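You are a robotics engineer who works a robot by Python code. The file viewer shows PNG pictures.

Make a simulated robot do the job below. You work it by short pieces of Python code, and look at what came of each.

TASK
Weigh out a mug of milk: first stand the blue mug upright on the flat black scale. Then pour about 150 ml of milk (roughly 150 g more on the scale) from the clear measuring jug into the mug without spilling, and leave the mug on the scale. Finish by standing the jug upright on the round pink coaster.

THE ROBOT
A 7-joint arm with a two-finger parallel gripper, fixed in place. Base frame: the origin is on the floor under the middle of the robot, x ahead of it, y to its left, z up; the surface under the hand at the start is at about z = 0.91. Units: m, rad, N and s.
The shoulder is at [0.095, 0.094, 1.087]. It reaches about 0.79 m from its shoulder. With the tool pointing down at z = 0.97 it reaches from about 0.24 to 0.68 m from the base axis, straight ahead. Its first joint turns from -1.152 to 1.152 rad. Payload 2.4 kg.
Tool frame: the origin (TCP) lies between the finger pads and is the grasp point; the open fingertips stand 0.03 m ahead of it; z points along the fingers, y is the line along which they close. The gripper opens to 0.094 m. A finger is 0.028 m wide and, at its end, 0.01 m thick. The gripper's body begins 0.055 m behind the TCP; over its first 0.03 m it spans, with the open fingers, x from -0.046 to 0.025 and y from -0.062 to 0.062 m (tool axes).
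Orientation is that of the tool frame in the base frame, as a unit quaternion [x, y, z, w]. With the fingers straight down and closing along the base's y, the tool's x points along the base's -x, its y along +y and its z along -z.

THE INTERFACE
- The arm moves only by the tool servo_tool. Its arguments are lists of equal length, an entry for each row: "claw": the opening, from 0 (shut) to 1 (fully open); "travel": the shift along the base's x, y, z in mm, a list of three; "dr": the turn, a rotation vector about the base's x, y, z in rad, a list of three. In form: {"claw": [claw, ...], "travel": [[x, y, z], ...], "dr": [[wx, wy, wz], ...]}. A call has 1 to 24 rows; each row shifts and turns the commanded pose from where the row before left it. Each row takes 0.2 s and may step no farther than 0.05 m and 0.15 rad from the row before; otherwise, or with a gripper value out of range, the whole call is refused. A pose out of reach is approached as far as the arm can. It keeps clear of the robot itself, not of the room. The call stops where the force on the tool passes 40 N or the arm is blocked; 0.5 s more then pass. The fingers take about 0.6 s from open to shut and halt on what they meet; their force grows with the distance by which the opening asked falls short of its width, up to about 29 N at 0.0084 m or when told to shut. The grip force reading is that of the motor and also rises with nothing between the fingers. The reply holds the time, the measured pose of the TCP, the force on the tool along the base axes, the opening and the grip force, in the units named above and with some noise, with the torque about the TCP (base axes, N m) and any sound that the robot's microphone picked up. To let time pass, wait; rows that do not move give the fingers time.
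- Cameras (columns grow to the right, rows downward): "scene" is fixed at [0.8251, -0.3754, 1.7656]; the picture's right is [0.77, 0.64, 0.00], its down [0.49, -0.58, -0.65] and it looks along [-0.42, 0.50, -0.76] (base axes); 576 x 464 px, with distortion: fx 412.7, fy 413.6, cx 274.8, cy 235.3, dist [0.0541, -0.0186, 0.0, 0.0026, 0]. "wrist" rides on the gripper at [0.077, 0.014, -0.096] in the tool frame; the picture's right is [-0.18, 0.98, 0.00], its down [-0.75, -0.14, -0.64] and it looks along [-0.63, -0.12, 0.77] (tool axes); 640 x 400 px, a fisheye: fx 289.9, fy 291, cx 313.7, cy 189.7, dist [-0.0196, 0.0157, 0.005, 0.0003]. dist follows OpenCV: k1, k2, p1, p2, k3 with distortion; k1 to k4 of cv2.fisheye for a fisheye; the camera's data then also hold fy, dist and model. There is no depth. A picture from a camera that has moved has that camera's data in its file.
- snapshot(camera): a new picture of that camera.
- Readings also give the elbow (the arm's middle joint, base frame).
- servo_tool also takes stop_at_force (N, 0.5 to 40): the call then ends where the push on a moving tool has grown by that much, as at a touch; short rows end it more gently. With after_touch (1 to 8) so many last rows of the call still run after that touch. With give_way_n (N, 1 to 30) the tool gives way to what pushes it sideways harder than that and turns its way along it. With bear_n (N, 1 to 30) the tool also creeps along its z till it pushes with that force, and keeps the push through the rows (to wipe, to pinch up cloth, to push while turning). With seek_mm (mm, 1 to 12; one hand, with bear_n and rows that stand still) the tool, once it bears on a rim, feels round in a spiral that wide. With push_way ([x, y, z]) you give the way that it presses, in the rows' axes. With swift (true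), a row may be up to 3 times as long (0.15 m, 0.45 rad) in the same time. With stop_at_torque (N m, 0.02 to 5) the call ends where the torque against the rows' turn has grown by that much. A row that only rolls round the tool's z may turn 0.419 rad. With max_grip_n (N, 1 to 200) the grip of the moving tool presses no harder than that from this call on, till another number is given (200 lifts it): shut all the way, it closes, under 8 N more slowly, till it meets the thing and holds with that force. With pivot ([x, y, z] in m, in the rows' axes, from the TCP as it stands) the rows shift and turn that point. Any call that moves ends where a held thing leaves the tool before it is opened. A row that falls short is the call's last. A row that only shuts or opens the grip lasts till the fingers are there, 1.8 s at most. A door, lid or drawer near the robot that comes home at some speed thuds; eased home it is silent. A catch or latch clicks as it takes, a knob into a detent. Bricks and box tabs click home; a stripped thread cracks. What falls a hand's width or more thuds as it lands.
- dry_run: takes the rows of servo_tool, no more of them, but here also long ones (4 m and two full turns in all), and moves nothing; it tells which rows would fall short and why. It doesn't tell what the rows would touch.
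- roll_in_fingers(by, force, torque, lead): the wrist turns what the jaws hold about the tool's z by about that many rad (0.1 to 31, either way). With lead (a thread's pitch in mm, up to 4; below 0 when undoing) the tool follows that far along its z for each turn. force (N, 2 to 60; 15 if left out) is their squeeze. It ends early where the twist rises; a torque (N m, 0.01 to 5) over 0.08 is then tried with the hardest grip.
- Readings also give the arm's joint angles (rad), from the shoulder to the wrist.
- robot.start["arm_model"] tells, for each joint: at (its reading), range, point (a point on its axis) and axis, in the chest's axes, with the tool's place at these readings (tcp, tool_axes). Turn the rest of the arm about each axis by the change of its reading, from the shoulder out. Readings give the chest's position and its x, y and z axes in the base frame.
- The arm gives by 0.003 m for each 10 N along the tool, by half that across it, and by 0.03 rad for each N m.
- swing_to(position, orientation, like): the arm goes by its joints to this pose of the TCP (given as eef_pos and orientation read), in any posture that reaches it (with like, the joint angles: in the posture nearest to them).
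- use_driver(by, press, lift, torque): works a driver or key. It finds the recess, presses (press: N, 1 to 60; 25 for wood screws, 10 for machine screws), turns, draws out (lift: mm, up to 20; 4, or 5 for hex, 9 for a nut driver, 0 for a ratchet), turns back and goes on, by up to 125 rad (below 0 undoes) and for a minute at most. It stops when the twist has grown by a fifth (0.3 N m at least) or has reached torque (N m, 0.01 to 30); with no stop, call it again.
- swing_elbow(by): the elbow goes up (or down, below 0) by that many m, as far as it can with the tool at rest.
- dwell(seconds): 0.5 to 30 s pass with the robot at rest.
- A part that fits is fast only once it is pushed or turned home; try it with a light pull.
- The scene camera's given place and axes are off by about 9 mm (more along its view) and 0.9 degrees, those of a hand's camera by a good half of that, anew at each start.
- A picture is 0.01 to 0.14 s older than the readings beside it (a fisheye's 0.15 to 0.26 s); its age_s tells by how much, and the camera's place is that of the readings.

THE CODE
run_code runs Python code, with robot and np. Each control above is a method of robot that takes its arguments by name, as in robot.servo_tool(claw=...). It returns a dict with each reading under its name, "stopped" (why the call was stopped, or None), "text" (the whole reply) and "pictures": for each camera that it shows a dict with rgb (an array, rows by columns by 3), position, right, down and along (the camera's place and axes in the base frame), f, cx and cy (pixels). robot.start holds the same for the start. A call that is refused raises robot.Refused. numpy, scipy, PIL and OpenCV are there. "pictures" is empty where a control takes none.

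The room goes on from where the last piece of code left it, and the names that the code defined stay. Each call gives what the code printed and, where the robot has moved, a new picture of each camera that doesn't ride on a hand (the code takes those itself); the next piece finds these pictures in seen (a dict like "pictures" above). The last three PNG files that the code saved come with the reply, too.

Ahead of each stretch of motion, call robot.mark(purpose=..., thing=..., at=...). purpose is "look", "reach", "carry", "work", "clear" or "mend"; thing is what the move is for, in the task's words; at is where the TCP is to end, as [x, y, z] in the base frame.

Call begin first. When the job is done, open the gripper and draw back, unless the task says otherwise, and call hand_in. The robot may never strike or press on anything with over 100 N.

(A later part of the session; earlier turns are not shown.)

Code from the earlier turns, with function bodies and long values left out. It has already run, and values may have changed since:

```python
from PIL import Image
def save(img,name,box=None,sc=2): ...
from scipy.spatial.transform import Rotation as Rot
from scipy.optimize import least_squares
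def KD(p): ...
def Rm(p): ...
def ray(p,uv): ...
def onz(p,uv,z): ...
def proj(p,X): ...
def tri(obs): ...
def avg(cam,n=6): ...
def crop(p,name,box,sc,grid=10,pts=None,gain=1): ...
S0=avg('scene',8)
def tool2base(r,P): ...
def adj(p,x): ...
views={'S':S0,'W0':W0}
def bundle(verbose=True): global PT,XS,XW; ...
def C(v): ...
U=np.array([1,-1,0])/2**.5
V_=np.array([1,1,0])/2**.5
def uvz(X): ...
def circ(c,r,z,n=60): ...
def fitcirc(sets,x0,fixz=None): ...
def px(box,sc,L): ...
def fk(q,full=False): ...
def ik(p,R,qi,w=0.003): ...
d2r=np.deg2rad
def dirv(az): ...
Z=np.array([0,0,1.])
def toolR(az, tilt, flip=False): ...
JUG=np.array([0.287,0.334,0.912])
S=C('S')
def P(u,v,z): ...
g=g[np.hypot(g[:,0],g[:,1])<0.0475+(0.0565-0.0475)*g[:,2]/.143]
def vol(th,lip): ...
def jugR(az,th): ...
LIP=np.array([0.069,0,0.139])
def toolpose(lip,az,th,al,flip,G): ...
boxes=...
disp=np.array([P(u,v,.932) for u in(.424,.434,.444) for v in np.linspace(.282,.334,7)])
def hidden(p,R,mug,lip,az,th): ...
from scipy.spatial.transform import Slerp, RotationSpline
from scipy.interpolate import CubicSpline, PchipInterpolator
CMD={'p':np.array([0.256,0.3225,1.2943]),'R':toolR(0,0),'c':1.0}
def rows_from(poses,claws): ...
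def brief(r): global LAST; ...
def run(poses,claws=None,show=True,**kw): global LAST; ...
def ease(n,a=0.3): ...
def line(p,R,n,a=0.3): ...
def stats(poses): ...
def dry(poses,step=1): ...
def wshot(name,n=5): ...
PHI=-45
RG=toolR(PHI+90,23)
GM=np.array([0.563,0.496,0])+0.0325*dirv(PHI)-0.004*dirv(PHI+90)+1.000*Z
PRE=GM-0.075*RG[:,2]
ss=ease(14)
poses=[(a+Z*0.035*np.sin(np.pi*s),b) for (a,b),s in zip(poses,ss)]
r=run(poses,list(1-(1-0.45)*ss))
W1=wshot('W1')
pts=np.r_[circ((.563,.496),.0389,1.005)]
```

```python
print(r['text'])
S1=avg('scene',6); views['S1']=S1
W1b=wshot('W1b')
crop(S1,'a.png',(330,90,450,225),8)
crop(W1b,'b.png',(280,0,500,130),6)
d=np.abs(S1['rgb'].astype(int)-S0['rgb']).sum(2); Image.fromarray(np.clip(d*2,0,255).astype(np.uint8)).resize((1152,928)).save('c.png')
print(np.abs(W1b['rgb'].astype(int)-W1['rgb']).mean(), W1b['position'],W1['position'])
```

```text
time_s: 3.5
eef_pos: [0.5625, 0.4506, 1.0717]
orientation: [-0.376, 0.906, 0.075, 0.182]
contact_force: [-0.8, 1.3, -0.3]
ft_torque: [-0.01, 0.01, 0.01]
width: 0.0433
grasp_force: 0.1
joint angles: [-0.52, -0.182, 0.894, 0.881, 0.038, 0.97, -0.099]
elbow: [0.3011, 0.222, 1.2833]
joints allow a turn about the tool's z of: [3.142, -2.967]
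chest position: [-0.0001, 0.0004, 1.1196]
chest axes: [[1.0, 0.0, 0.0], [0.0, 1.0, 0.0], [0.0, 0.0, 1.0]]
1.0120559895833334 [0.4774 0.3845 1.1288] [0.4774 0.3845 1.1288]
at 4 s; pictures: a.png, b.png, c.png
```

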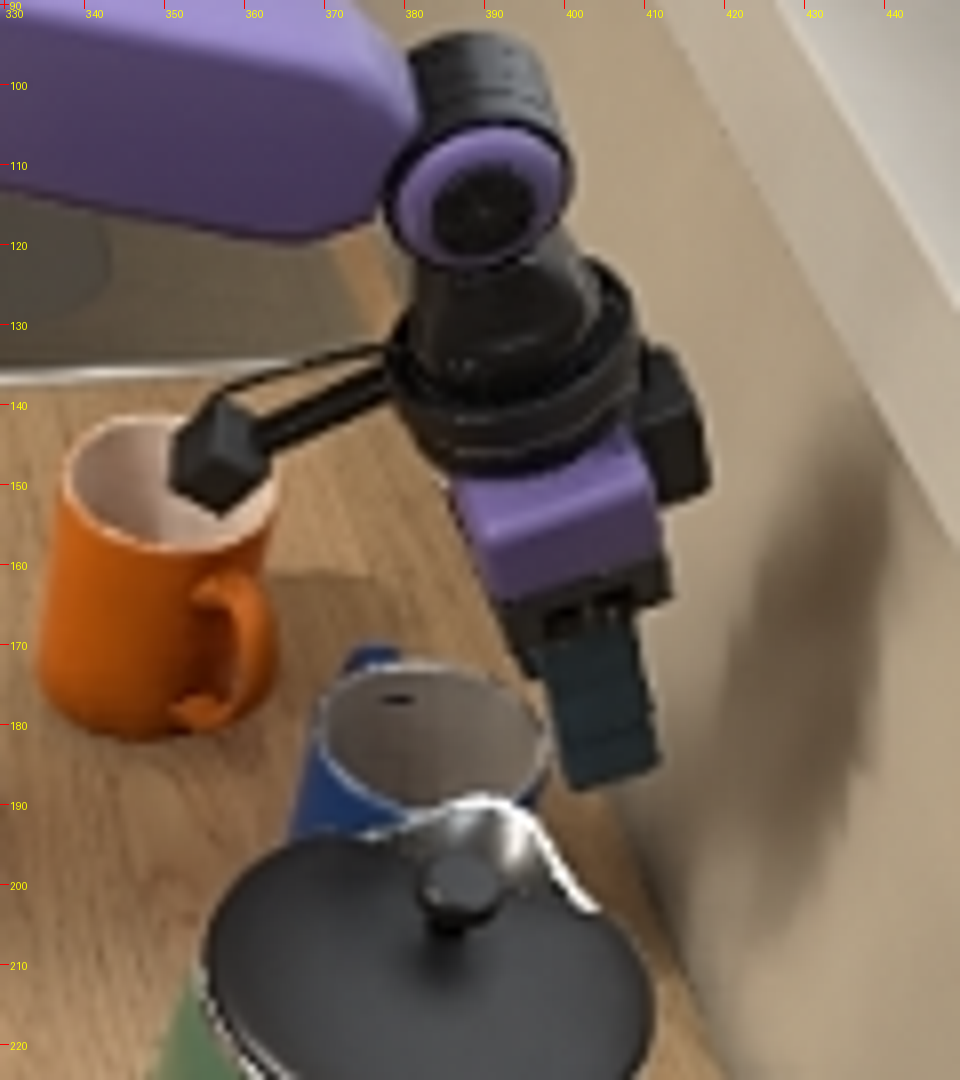

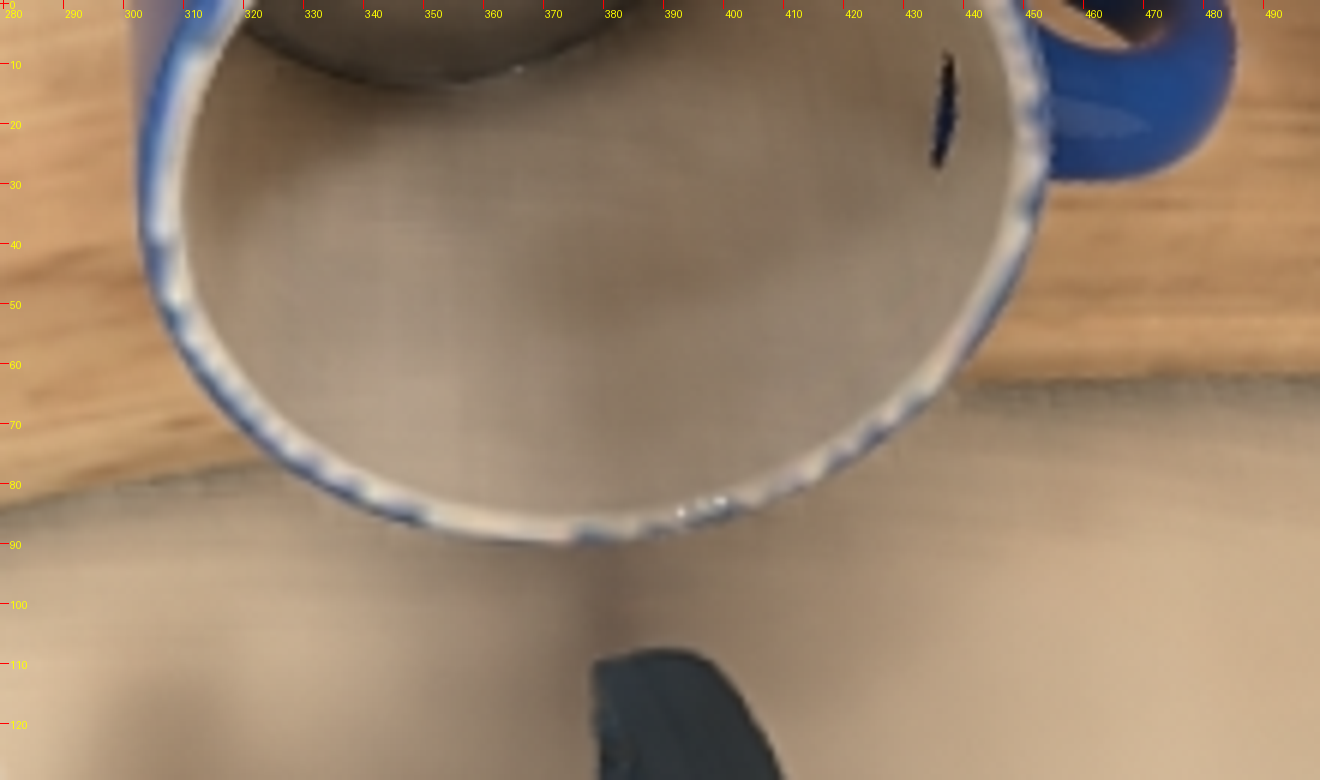

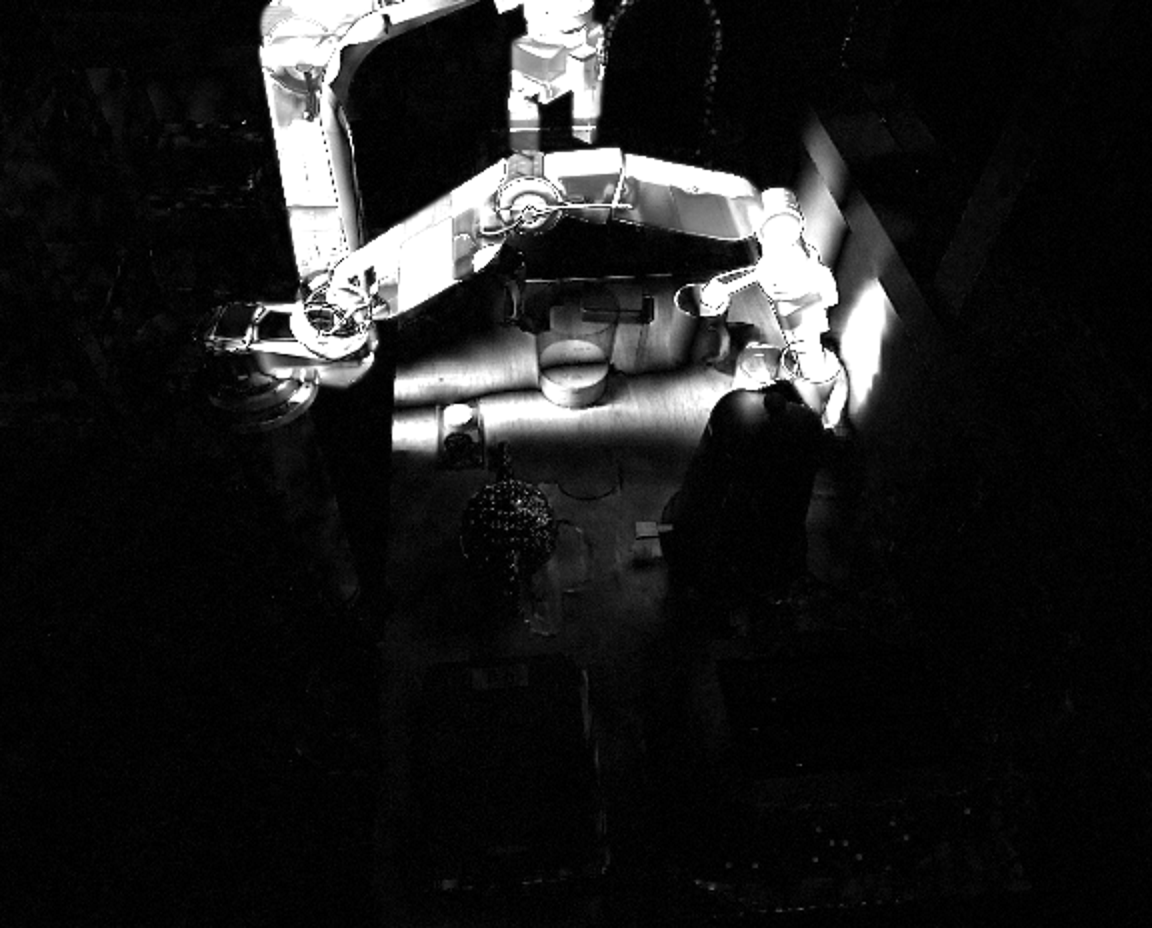

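```python
S=C('S1');W=C('W1b')
ws=px((280,0),6,[(225,0),(180,90),(160,200),(180,315),(260,425),(400,505),(560,530),(700,512),(850,450),(950,360),(1020,240),(1030,130),(1005,20)])
sp=px((330,90),8,[(318,730),(345,682),(420,664),(500,686),(546,740),(350,785),(395,808)])
print(*fitcirc([(W,ws),(S,sp)],[.52,.46,.037,1.005]))
print('wrist only',*fitcirc([(W,ws)],[.52,.46,.037,1.005],fixz=1.005))
print('scene only',*fitcirc([(S,sp)],[.52,.46,.037,1.005],fixz=1.005))
print('handle',tri([(S,px((330,90),8,[(372,654)])[0]),(W,px((280,0),6,[(1170,110)])[0])]))
print('mark',tri([(S,px((330,90),8,[(398,699)])[0]),(W,px((280,0),6,[(944,112)])[0])]))
print('wall',uvz(onz(W,[(40,163),(200,104),(290,84),(480,63),(610,66)],0.912)))
print('wall0',uvz(onz(C('W0'),[(365,242),(483,135),(590,20)],0.912)))
T=W1b; hw1=0.0433/2
tp=[T['tcp']+T['R']@np.array(a) for a in[(.013,-hw1-.009,.03),(-.013,-hw1-.009,.03),(.013,hw1+.009,.03),(-.013,hw1+.009,.03)]]
print(proj(S,tp)); print(px((330,90),8,[(575,790),(662,768)]))
print(proj(W,[T['tcp']+T['R']@np.array(a) for a in[(.013,hw1,.03),(.013,-hw1,.03)]]))
```

```text
[0.5224 0.4591 0.0384 1.0036] [-1.2 -1.  -0.6  0.   0.3  0.7  1.   1.2  1.5  0.8  0.3 -0.9 -1.5  1.3  0.7 -0.6 -1.5 -2.3  1.4  0.5]
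wrist only [0.5231 0.4594 0.0377 1.005 ] [ 0.2  0.1  0.1  0.2 -0.1 -0.3 -0.3 -0.1  0.5  0.2  0.4 -0.3 -0.5]
scene only [0.5216 0.4564 0.038  1.005 ] [-0.1 -0.1 -0.1  0.2 -0.1  0.2 -0.1]
handle (array([0.4805, 0.4932, 0.9969]), [array([ 0.8, -0.6]), array([-1.3, -4.2])])
mark (array([0.4977, 0.4815, 0.993 ]), [array([ 0.4, -0.3]), array([-0.6, -2.2])])
wall [[ 0.5445  0.7984  0.912 ]
 [ 0.2127  0.7966  0.912 ]
 [ 0.1147  0.7982  0.912 ]
 [-0.0839  0.7973  0.912 ]
 [-0.3053  0.7953  0.912 ]]
wall0 [[ 0.2954  0.7946  0.912 ]
 [-0.0976  0.7932  0.912 ]
 [-0.465   0.7956  0.912 ]]
[[402.4947 188.2946]
 [412.9029 184.7677]
 [395.7323 172.2338]
 [405.7163 168.7304]]
[(401.375, 188.25), (412.25, 185.5)]
[[372.5922 113.9623]
 [282.4912 128.1031]]
at 4 s; pictures: none, as the robot has not moved
```

```python
MUG=np.array([0.5225,0.4585,0])
GM=MUG+0.0325*dirv(PHI)-0.004*dirv(PHI+90)+0.998*Z
def bez(pts,s):
    pts=[np.array(a,float) for a in pts]
    while len(pts)>1: pts=[a+(b-a)*s for a,b in zip(pts[:-1],pts[1:])]
    return pts[0]
p0=CMD['p'].copy()
ctrl=[p0,np.r_[GM[:2],p0[2]],np.r_[GM[:2],p0[2]-0.01],GM]
poses=[(bez(ctrl,s),RG) for s in ease(8)]
print(np.array([a for a,b in poses])); stats(poses)
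robot.mark(purpose='reach',thing='blue mug',at=GM.tolist())
r=run(poses)
W2=wshot('W2',3)
crop(W2,'a.png',(160,0,560,260),3,grid=40,pts=proj(C('W2'),circ(MUG,.0377,1.005)))
```

```text
[[0.5611 0.4483 1.069 ]
 [0.555  0.4432 1.0683]
 [0.5488 0.4379 1.0646]
 [0.5451 0.4348 1.0564]
 [0.5433 0.4332 1.0424]
 [0.5427 0.4327 1.0213]
 [0.5427 0.4327 1.0022]
 [0.5427 0.4327 0.998 ]]
8 rows; max step 21.0 max turn 0.0
t 5.4 stop None pos [0.5413, 0.434, 0.9974] err mm [-1.4  1.3 -0.6] rot [-0.005  0.005  0.001] F [0.8, -0.3, -0.3] T [0.01, 0.01, -0.03] w 0.0433 g 0.2 q [-0.475, -0.237, 0.867, 1.213, 0.044, 0.668, -0.101]
at 5 s; pictures: scene, a.png
```

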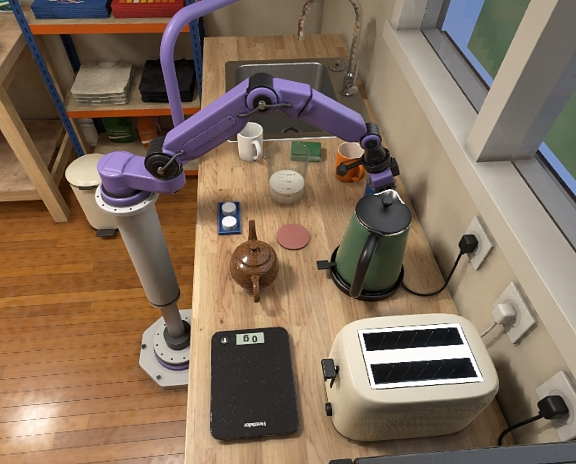

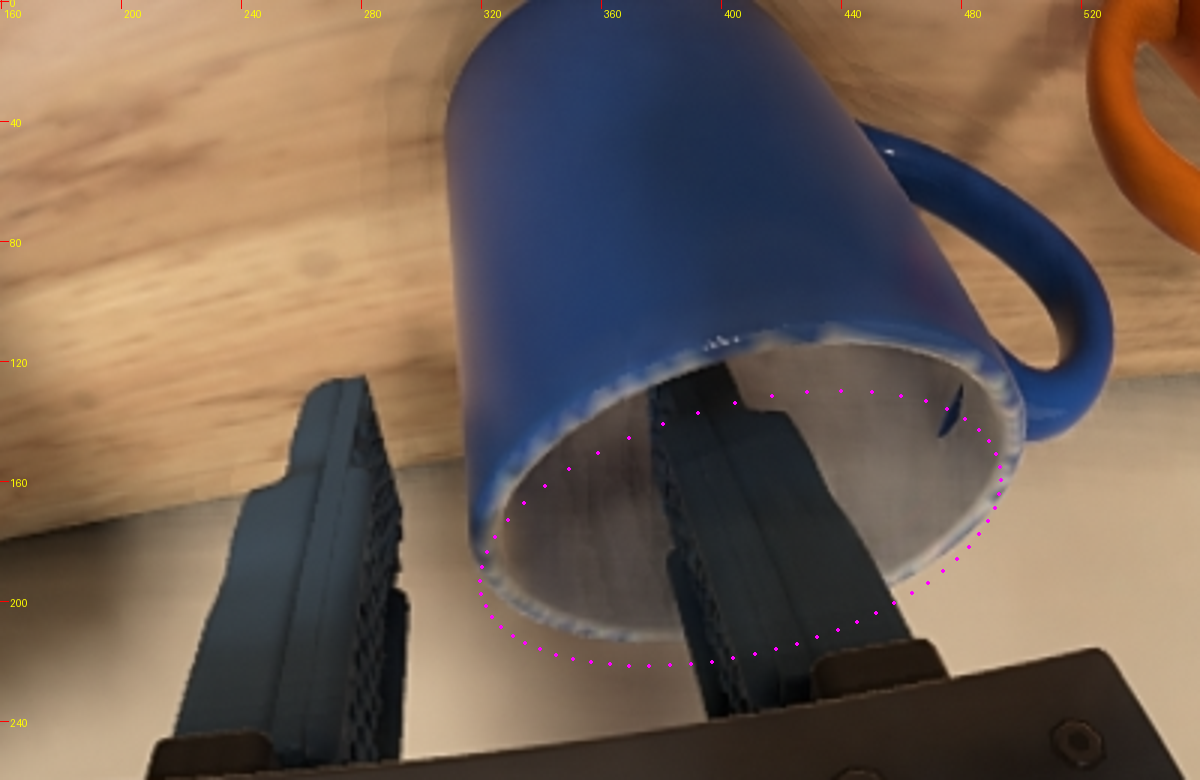

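```python
import time
time.sleep(0.3)
W2=wshot('W2',3); print(W2['age_s'],W2['position'])
crop(W2,'a.png',(300,90,540,230),5,grid=20,pts=proj(C('W2'),circ(MUG,.0377,1.005)))
ws2=px((160,0),3,[(487,555),(510,485),(600,405),(720,342),(840,330),(940,342),(1012,395),(1015,450),(965,530),(900,580),(640,638),(540,612)])
print(*fitcirc([(C('W2'),ws2)],[.52,.46,.037,1.005],fixz=1.005))
print(*fitcirc([(C('W2'),ws2),(C('W1b'),ws)],[.52,.46,.037,1.005]))
```

```text
0.202 [0.456  0.3676 1.0571]
[0.5142 0.4512 0.0359 1.005 ] [ 0.  -0.5 -0.5  1.2  0.1  0.2  0.  -0.7 -0.7  0.9  0.4 -0.4]
[0.5235 0.4643 0.0411 0.9968] [-0.9 -1.1 -0.5  1.9  1.2  1.6  1.8  1.   0.8  2.1 -0.1 -1.5 -0.9 -0.5  0.   0.7  0.8  0.8  0.6  0.3  0.2 -0.9 -1.5 -2.9 -3.4]
at 5 s; pictures: a.png
```

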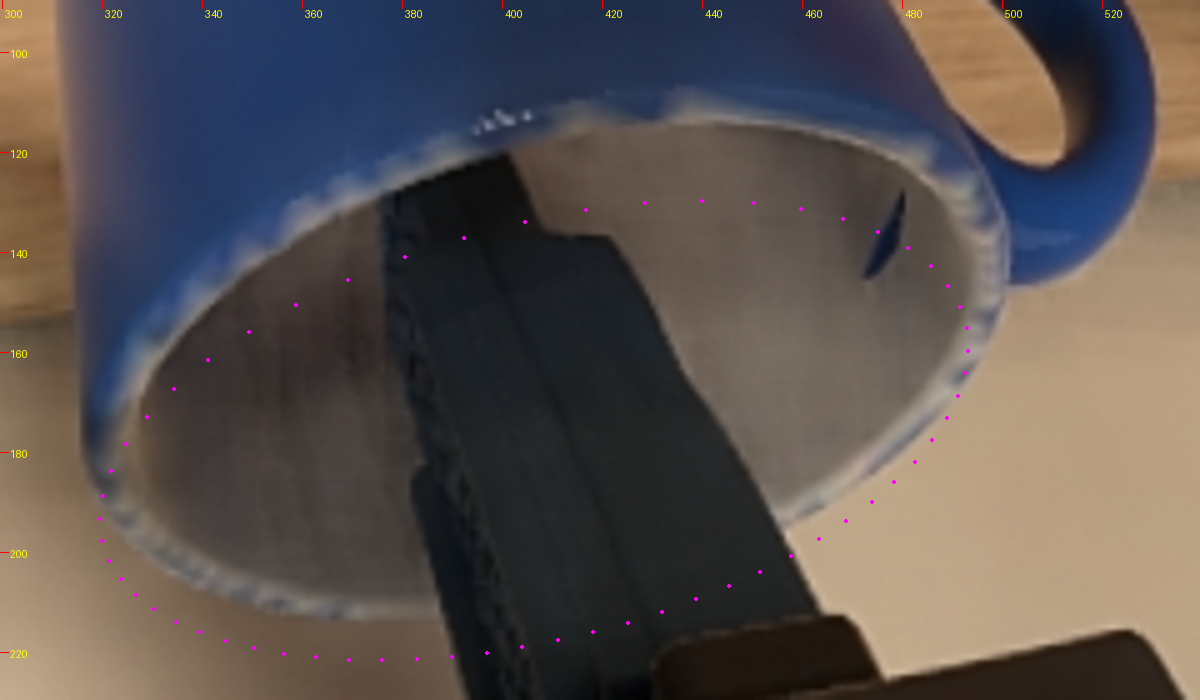

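```python
r=robot.servo_tool(claw=[0.0],travel=[[0,0,0]],dr=[[0,0,0]]); CMD['c']=0.0; brief(r)
W3=wshot('W3',3)
crop(W3,'a.png',(160,0,560,260),3,grid=40,pts=proj(C('W3'),circ(MUG,.0377,1.005)))
```

```text
t 6.4 stop None pos [0.5422, 0.4347, 1.0011] err mm [-0.5  2.   3.1] rot [0.01  0.002 0.   ] F [0.0, 0.3, 2.7] T [0.22, 0.17, -0.07] w 0.0117 g 28.9 q [-0.471, -0.239, 0.862, 1.215, 0.058, 0.663, -0.108]
at 6 s; pictures: scene, a.png
```

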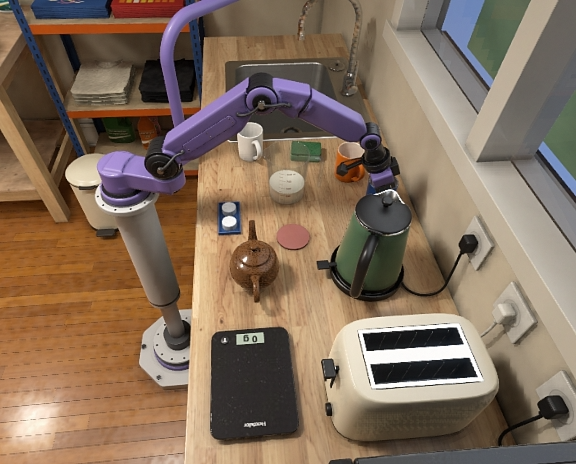

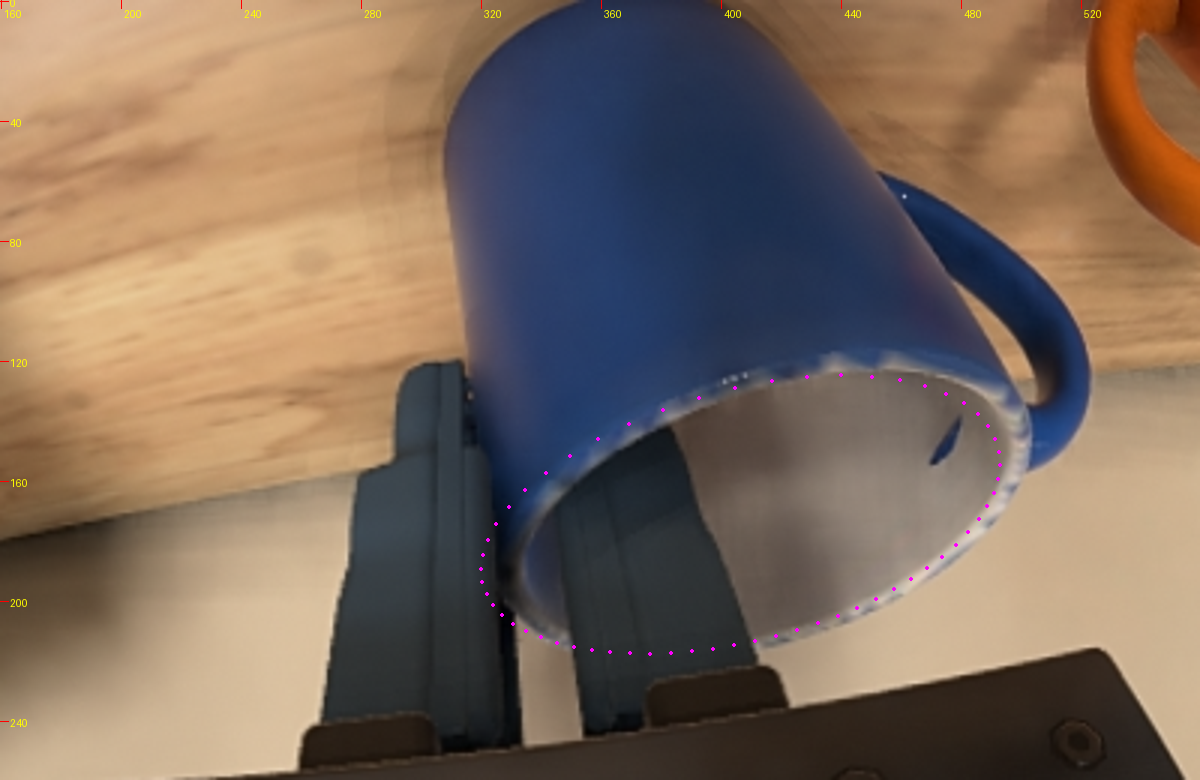

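```python
MS=P(.535,.295,0); AZP=-20; RP=toolR(AZP,23)
GP=MS+0.0325*dirv(AZP-90)-0.004*dirv(AZP)+1.019*Z
def path(points,Rs,n,a=0.25,w=0.25):
    pts=np.array(points); rot=Rot.from_matrix(np.array(Rs))
    d=np.linalg.norm(np.diff(pts,axis=0),axis=1); an=(rot[1:]*rot[:-1].inv()).magnitude()
    t=np.r_[0,np.cumsum(np.hypot(d,w*an))]; t/=t[-1]
    f=PchipInterpolator(t,pts); g_=RotationSpline(t,rot)
    return [(f(s),g_(s).as_matrix()) for s in ease(n,a)]
wp=[GM,GM+[-.004,-.002,.05],[.505,.385,1.14],[.455,.27,1.185],[.46,.08,1.185],[.535,-.13,1.14],GP+[0,0,.035]]
az=[45,45,40,28,8,-14,AZP]
poses=path(wp,[toolR(a,23) for a in az],24,a=0.2)
stats(poses); print(np.array([a for a,b in poses])); dry(poses)
robot.mark(purpose='carry',thing='blue mug',at=GP.tolist())
r=run(poses)
W4=wshot('W4',3); S4=avg('scene',4); views['S4']=S4
crop(W4,'a.png',(0,0,640,400),2,grid=40)
crop(S4,'b.png',(170,280,340,450),6,grid=20)
```

```text
24 rows; max step 47.9 max turn 0.08
[[ 0.5426  0.4327  0.9997]
 [ 0.5423  0.4325  1.0106]
 [ 0.5402  0.4315  1.0351]
 [ 0.5341  0.4263  1.0709]
 [ 0.5197  0.4074  1.1124]
 [ 0.5035  0.3825  1.1421]
 [ 0.4839  0.3507  1.1626]
 [ 0.4643  0.3115  1.1785]
 [ 0.455   0.2711  1.185 ]
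 [ 0.4553  0.231   1.185 ]
 [ 0.456   0.189   1.185 ]
 [ 0.4573  0.1465  1.185 ]
 [ 0.4589  0.1044  1.185 ]
 [ 0.4615  0.0636  1.1847]
 [ 0.4703  0.0222  1.1813]
 [ 0.4845 -0.0194  1.1747]
 [ 0.5017 -0.0595  1.1652]
 [ 0.5193 -0.097   1.1534]
 [ 0.5351 -0.1303  1.1399]
 [ 0.549  -0.1588  1.1163]
 [ 0.5607 -0.1803  1.0863]
 [ 0.5683 -0.193   1.0647]
 [ 0.5715 -0.1981  1.0554]
 [ 0.572  -0.1989  1.054 ]]
every row is in reach
t 11.7 stop None pos [0.5712, -0.198, 1.0537] err mm [-0.8  0.9 -0.3] rot [-0.002 -0.001  0.004] F [-0.2, 0.8, -3.2] T [-0.12, 0.05, -0.03] w 0.0116 g 29.0 q [0.248, 0.112, 0.478, 1.696, 0.007, 0.562, -0.019]
at 12 s; pictures: scene, a.png, b.png
```

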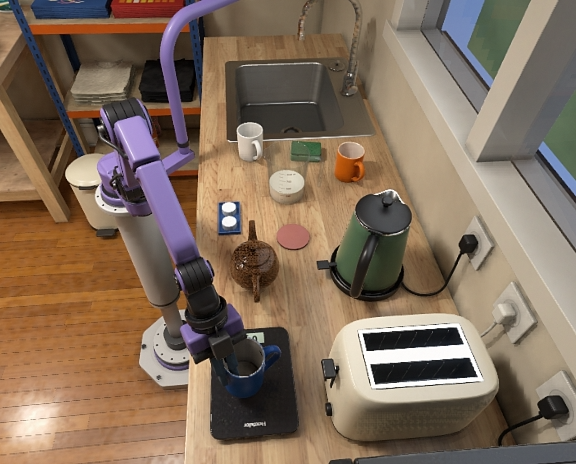

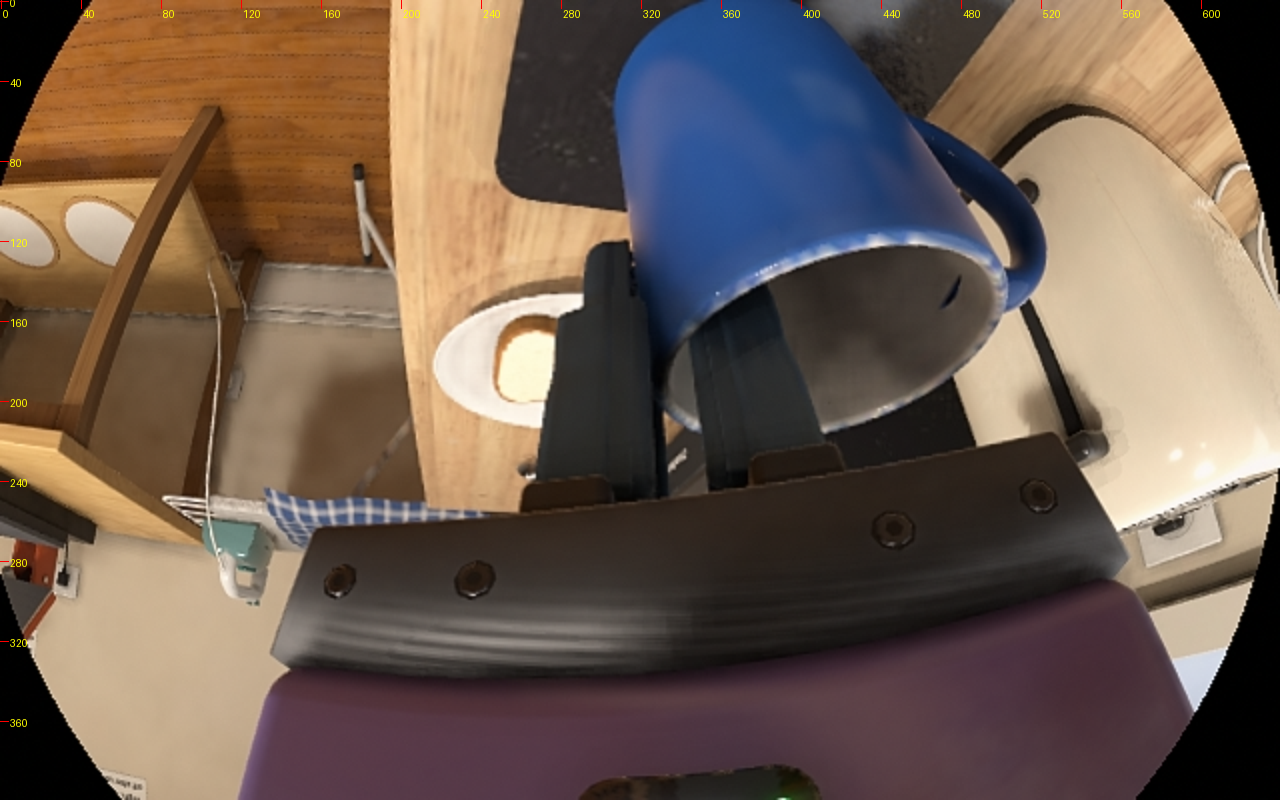

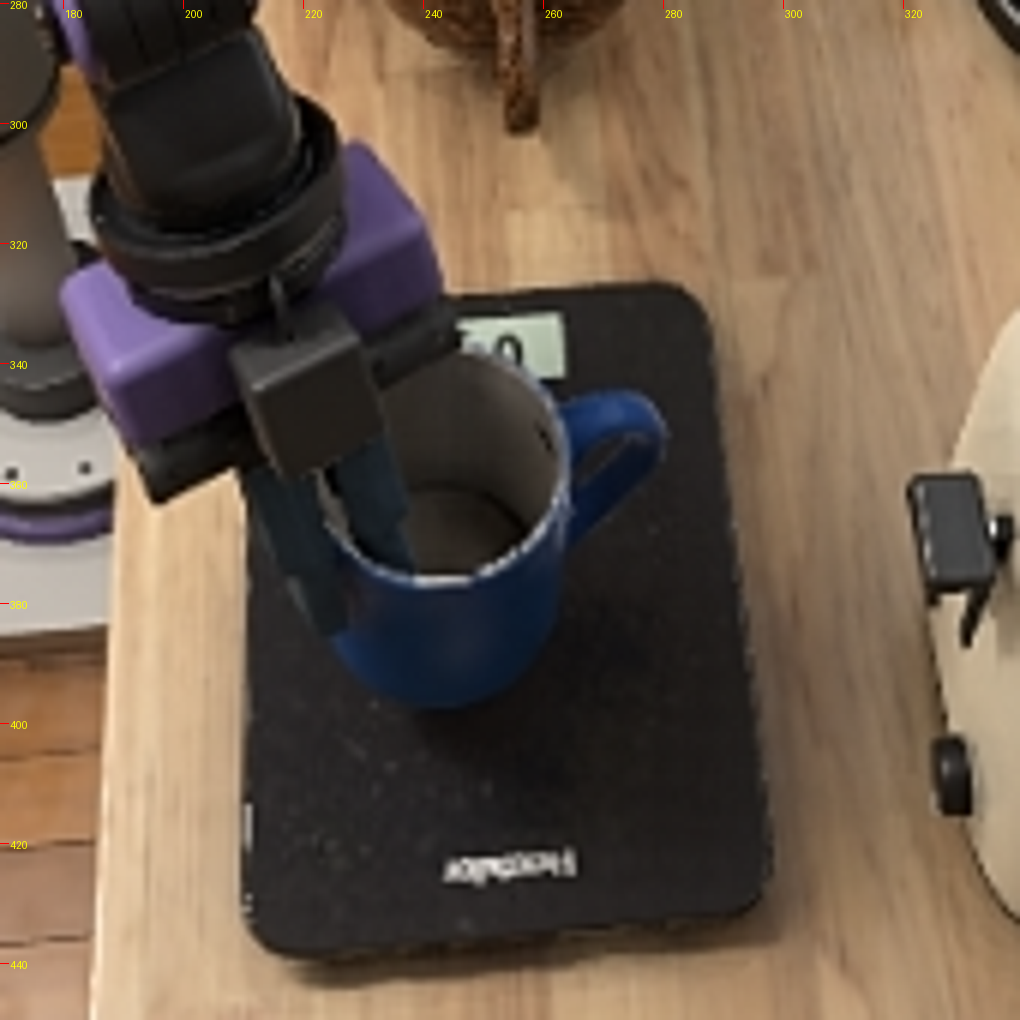

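```python
S=C('S4');W=C('W4')
def fitmug(rims,bases,x0,r_top=0.0377,r_bot=0.0365,H=0.091):
    t=np.linspace(0,2*np.pi,720)
    def model(x):
        R=Rot.from_rotvec([x[3],x[4],0]).as_matrix(); c=np.c_[np.cos(t),np.sin(t),0*t]
        return x[:3]+(x[5]*c)@R.T, x[:3]+(r_bot*c-H*Z)@R.T
    def res(x):
        a,b=model(x); o=[]
        for sets,X in((rims,a),(bases,b)):
            for p,uv in sets:
                q=proj(p,X); cen=q.mean(0)
                for w in uv:
                    d=np.linalg.norm(q-w,axis=1); i=d.argmin(); tg=q[(i+1)%719]-q[i-1 if i else 718]; n=np.array([tg[1],-tg[0]])/np.linalg.norm(tg)
                    o.append((q[i]-w)@n*(2 if p['model']!='fisheye' else 1))
        return np.array(o)
    o=least_squares(res,np.r_[x0,0,0,r_top],x_scale=[.01,.01,.01,.1,.1,.01],diff_step=None); return o.x,o.fun,model(o.x)
rw=px((0,0),2,[(668,390),(690,330),(760,278),(830,248),(900,237),(965,248),(1003,285),(995,335),(950,380),(880,412),(830,428),(690,428)])
rs=px((170,280),6,[(322,490),(350,548),(440,582),(520,555),(563,485),(555,415),(515,370),(475,350)])
x,f,(a,b)=fitmug([(W,rw),(S,rs)],[],[.587,-.17,1.06]); print(x,np.round(f,1)); print('tilt deg',np.rad2deg(x[3:5]))
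bw_=px((0,0),2,[(616,95),(635,45),(680,10),(715,0)]); bs_=px((170,280),6,[(350,665),(390,697),(440,708),(490,695),(535,660)])
x,f,(a,b)=fitmug([(W,rw),(S,rs)],[(W,bw_),(S,bs_)],[.587,-.17,1.06]); print(x,np.round(f,1)); print('tilt deg',np.rad2deg(x[3:5]))
crop(W4,'a.png',(280,0,540,230),4.5,grid=20,pts=proj(W,np.r_[a[::12],b[::12]]))
crop(S4,'b.png',(205,325,290,405),11,grid=20,pts=proj(S,np.r_[a[::12],b[::12]]),gain=2)
XM=x
```

```text
[ 0.5844 -0.1653  1.0586 -0.0512 -0.0158  0.0371] [-1.6 -0.2 -0.2  0.8  0.5 -0.3  0.4  1.8  1.2 -1.5 -1.3  2.1 -0.3  0.9  0.5  0.4 -0.9 -1.4 -1.5 -0.4]
tilt deg [-2.9348 -0.904 ]
[ 0.584  -0.1654  1.0588 -0.0671 -0.004   0.0372] [-2.5  0.4  0.5  1.1  0.3 -1.1  0.3  2.8  2.3 -0.7 -0.9  0.8 -0.7  0.9  0.8  0.7 -0.5 -1.1 -1.5 -0.6 -0.1  1.6  0.9 -0.5  1.   0.7  0.4 -0.3  0.1]
tilt deg [-3.8455 -0.2269]
at 12 s; pictures: a.png, b.png
```

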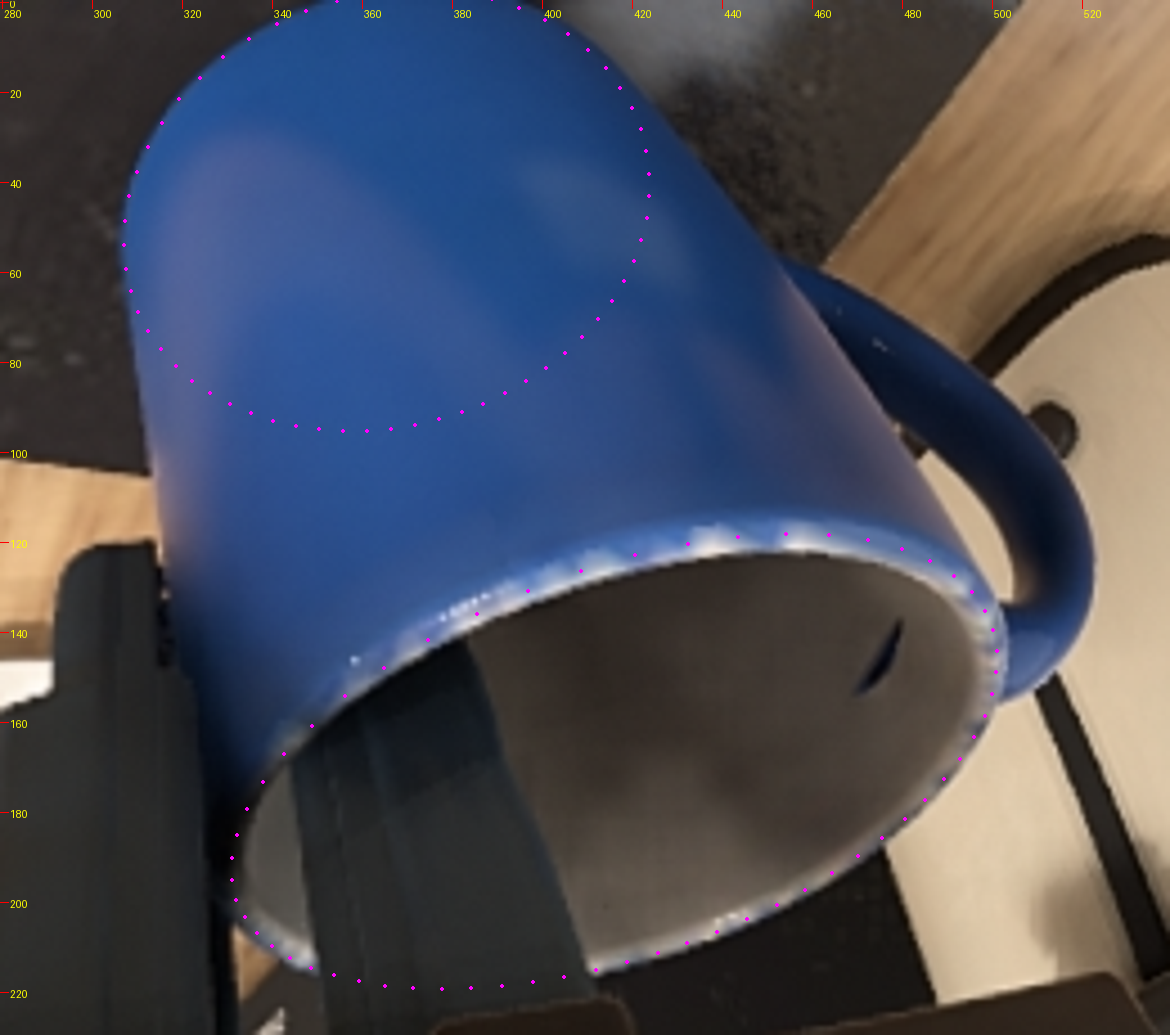

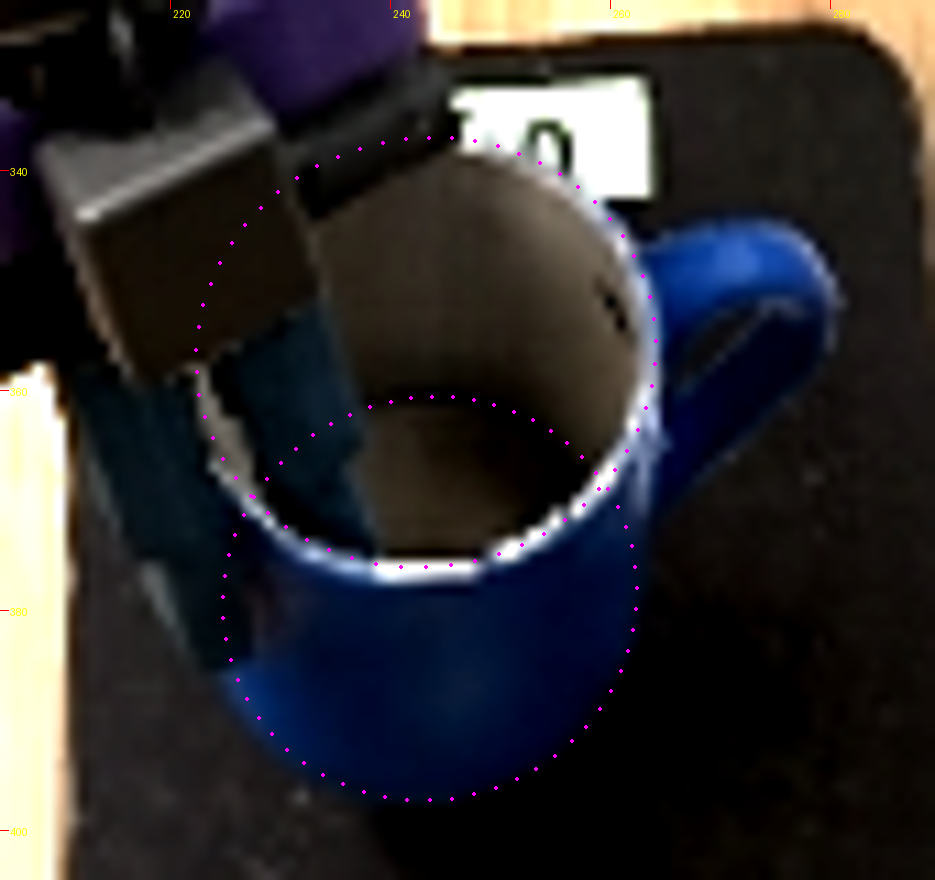

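```python
Rc=Rot.from_rotvec([0.060,0.008,0]).as_matrix()
rel=np.array(LAST['eef_pos'])-XM[:3]
tgt=np.array([.5885,-.172,1.026])+Rc@rel; RP2=Rc@RP
p0=CMD['p'].copy()
poses=[]
for s,z in zip([.35,.75,1,1,1,1,1,1,1],[.028,.021,.014,.009,.006,.003,0,-.003,-.006]):
    pp=p0+(tgt-p0)*s; pp[2]=tgt[2]+z; poses.append((pp,Rot.from_rotvec(np.array([.06,.008,0])*s).as_matrix()@RP))
print(tgt,p0)
robot.mark(purpose='carry',thing='blue mug',at=tgt.tolist())
r=run(poses,stop_at_force=2.5)
S5=avg('scene',3); crop(S5,'b.png',(190,300,320,450),7,grid=20)
```

```text
[ 0.5757 -0.2043  1.0191] [ 0.572  -0.1989  1.054 ]
t 14.4 stop stopped in row 9: the force on the tool changed by as much as was asked; the commanded pose now lies on the row's line, as far along as the tool got pos [0.5761, -0.2046, 1.017] err mm [ 0.4 -0.3  3.9] rot [ 0.003 -0.002 -0.002] F [-0.2, 0.3, -2.2] T [-0.06, 0.07, 0.0] w 0.0116 g 29.5 q [0.293, 0.087, 0.574, 1.682, 0.127, 0.515, -0.115]
time_s: 14.4
eef_pos: [0.5761, -0.2046, 1.017]
orientation: [0.177, 0.966, -0.005, 0.188]
contact_force: [-0.2, 0.3, -2.2]
ft_torque: [-0.06, 0.07, 0.0]
width: 0.0116
grasp_force: 29.5
joint angles: [0.293, 0.087, 0.574, 1.682, 0.127, 0.515, -0.115]
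elbow: [0.2956, -0.1057, 1.3495]
joints allow a turn about the tool's z of: [3.316, -3.142]
chest position: [-0.0001, 0.0004, 1.1196]
chest axes: [[1.0, 0.0, 0.0], [0.0, 1.0, 0.0], [0.0, 0.0, 1.0]]
stopped in row 9: the force on the tool changed by as much as was asked; the commanded pose now lies on the row's line, as far along as the tool got
at 14 s; pictures: scene, b.png
```

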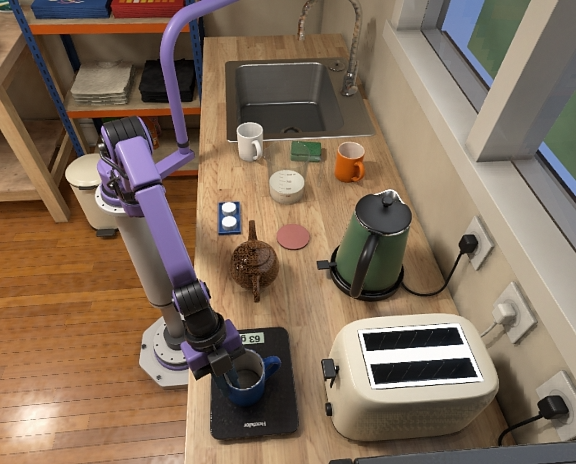

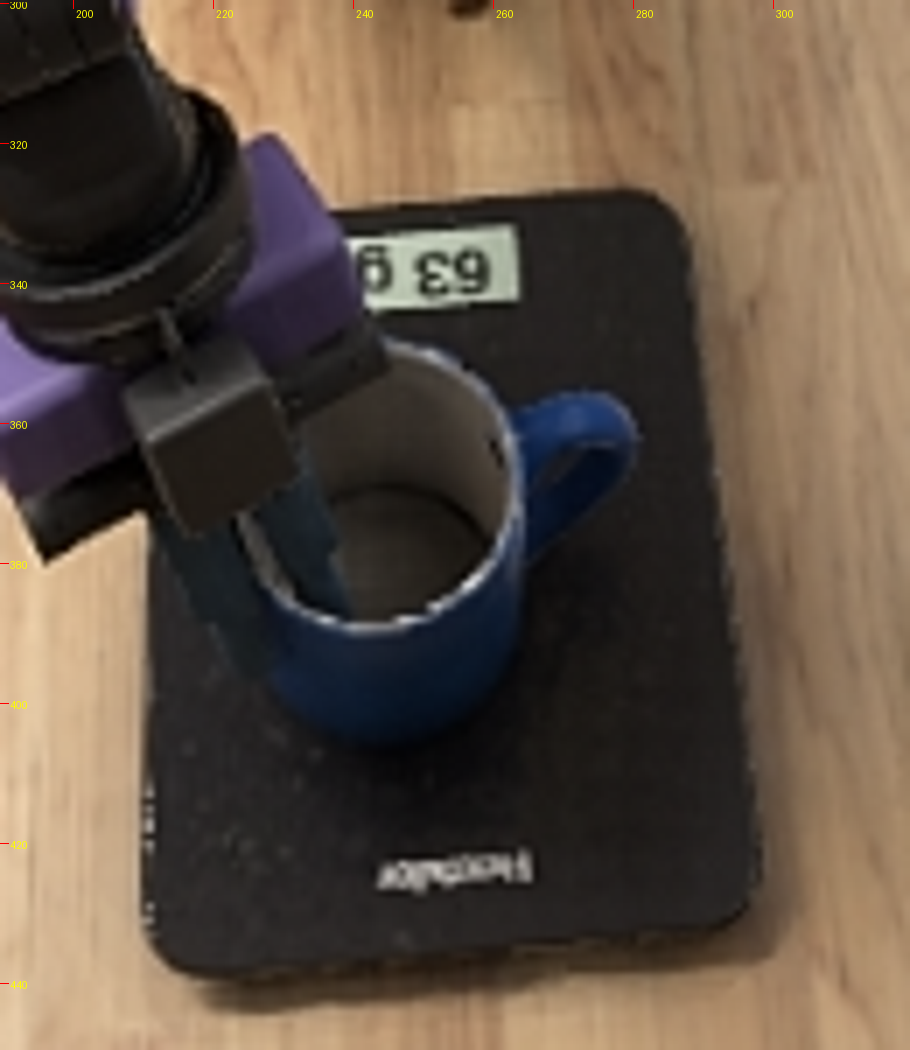

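```python
S=C('S')
for z in(1.12,1.14,1.16,1.18): print(z,onz(S,[(383,213.5),(386.5,200),(389,189)],z)[:,:2].ravel())
AL=28; JAZ=218
GJ=JUG-0.092*dirv(JAZ); GJ[2]=1.005; RJ=toolR(JAZ,AL)
PREJ=GJ-0.075*RJ[:,2]
p0=CMD['p'].copy(); Rs=CMD['R'].copy()
open_=[(p0-0.001*Z,Rs)]*3
wp=[p0-0.001*Z,p0+[-.002,.001,.055],[.555,-.165,1.135],[.50,-.06,1.19]]
seg1=path(wp,[Rs,Rs,toolR(0,22),toolR(50,18)],15,a=0.2)
poses=open_+seg1; stats(poses)
sv=dict(CMD); CMD['p'],CMD['R']=seg1[-1]
seg2=path([seg1[-1][0],[.44,.10,1.225],[.405,.28,1.21],[.395,.39,1.15],PREJ],[toolR(50,18),toolR(105,14),toolR(165,16),toolR(205,24),RJ],24,a=0.12,w=1.0)
stats(seg2); CMD.update(sv)
dry(poses+seg2+[(GJ,RJ)],2)
```

```text
1.12 [0.6172 0.2431 0.6023 0.2835 0.5888 0.3177]
1.14 [0.6236 0.2239 0.6091 0.2631 0.5961 0.2962]
1.16 [0.63   0.2047 0.616  0.2426 0.6034 0.2747]
1.18 [0.6365 0.1855 0.6229 0.2222 0.6108 0.2532]
18 rows; max step 30.7 max turn 0.138
24 rows; max step 42.3 max turn 0.143
every row is in reach
at 14 s; pictures: scene
```

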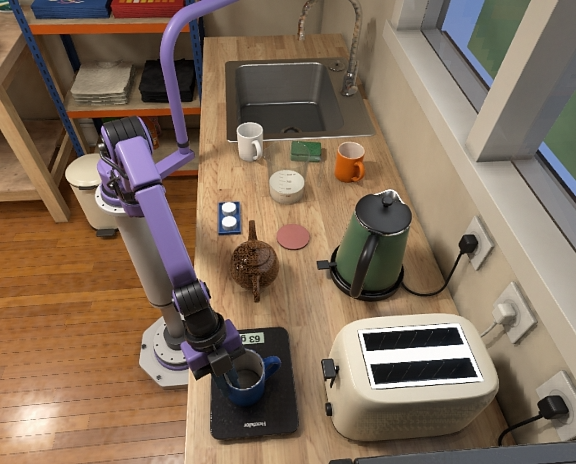

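```python
robot.mark(purpose='clear',thing='blue mug',at=[.50,-.06,1.19])
r=run(poses,[0.15,0.3,0.4]+[0.4]*15)
W5=wshot('W5',3); S5=avg('scene',4); views['S5']=S5
robot.mark(purpose='reach',thing='measuring jug',at=GJ.tolist())
r=run(seg2,list(np.linspace(0.4,0.62,25)[1:]))
time.sleep(0.3)
W6=wshot('W6',5); S6=avg('scene',6); views['S6']=S6
crop(W6,'a.png',(0,0,640,400),2,grid=40,pts=proj(C('W6'),np.r_[circ(JUG,.058,1.055),circ(JUG,.051,.956)]))
crop(S6,'b.png',(200,315,320,450),8,grid=20)
crop(S6,'c.png',(250,80,400,230),7,grid=20)
```

```text
t 18.7 stop None pos [0.4986, -0.0625, 1.1874] err mm [-1.4 -2.5 -2.6] rot [-0.003 -0.004  0.003] F [0.4, -0.4, 0.1] T [0.03, 0.0, -0.02] w 0.0376 g 0.0 q [0.377, -0.208, 0.155, 1.614, 0.286, 1.22, -1.126]
t 24.1 stop None pos [0.3852, 0.4118, 1.0712] err mm [-2.  -0.5 -0. ] rot [ 0.009 -0.     0.003] F [0.9, 0.7, -0.7] T [-0.02, -0.02, 0.01] w 0.0624 g 0.0 q [-0.429, -0.454, 1.023, 0.653, 0.115, 1.936, -2.906]
at 24 s; pictures: scene, a.png, b.png, c.png
```

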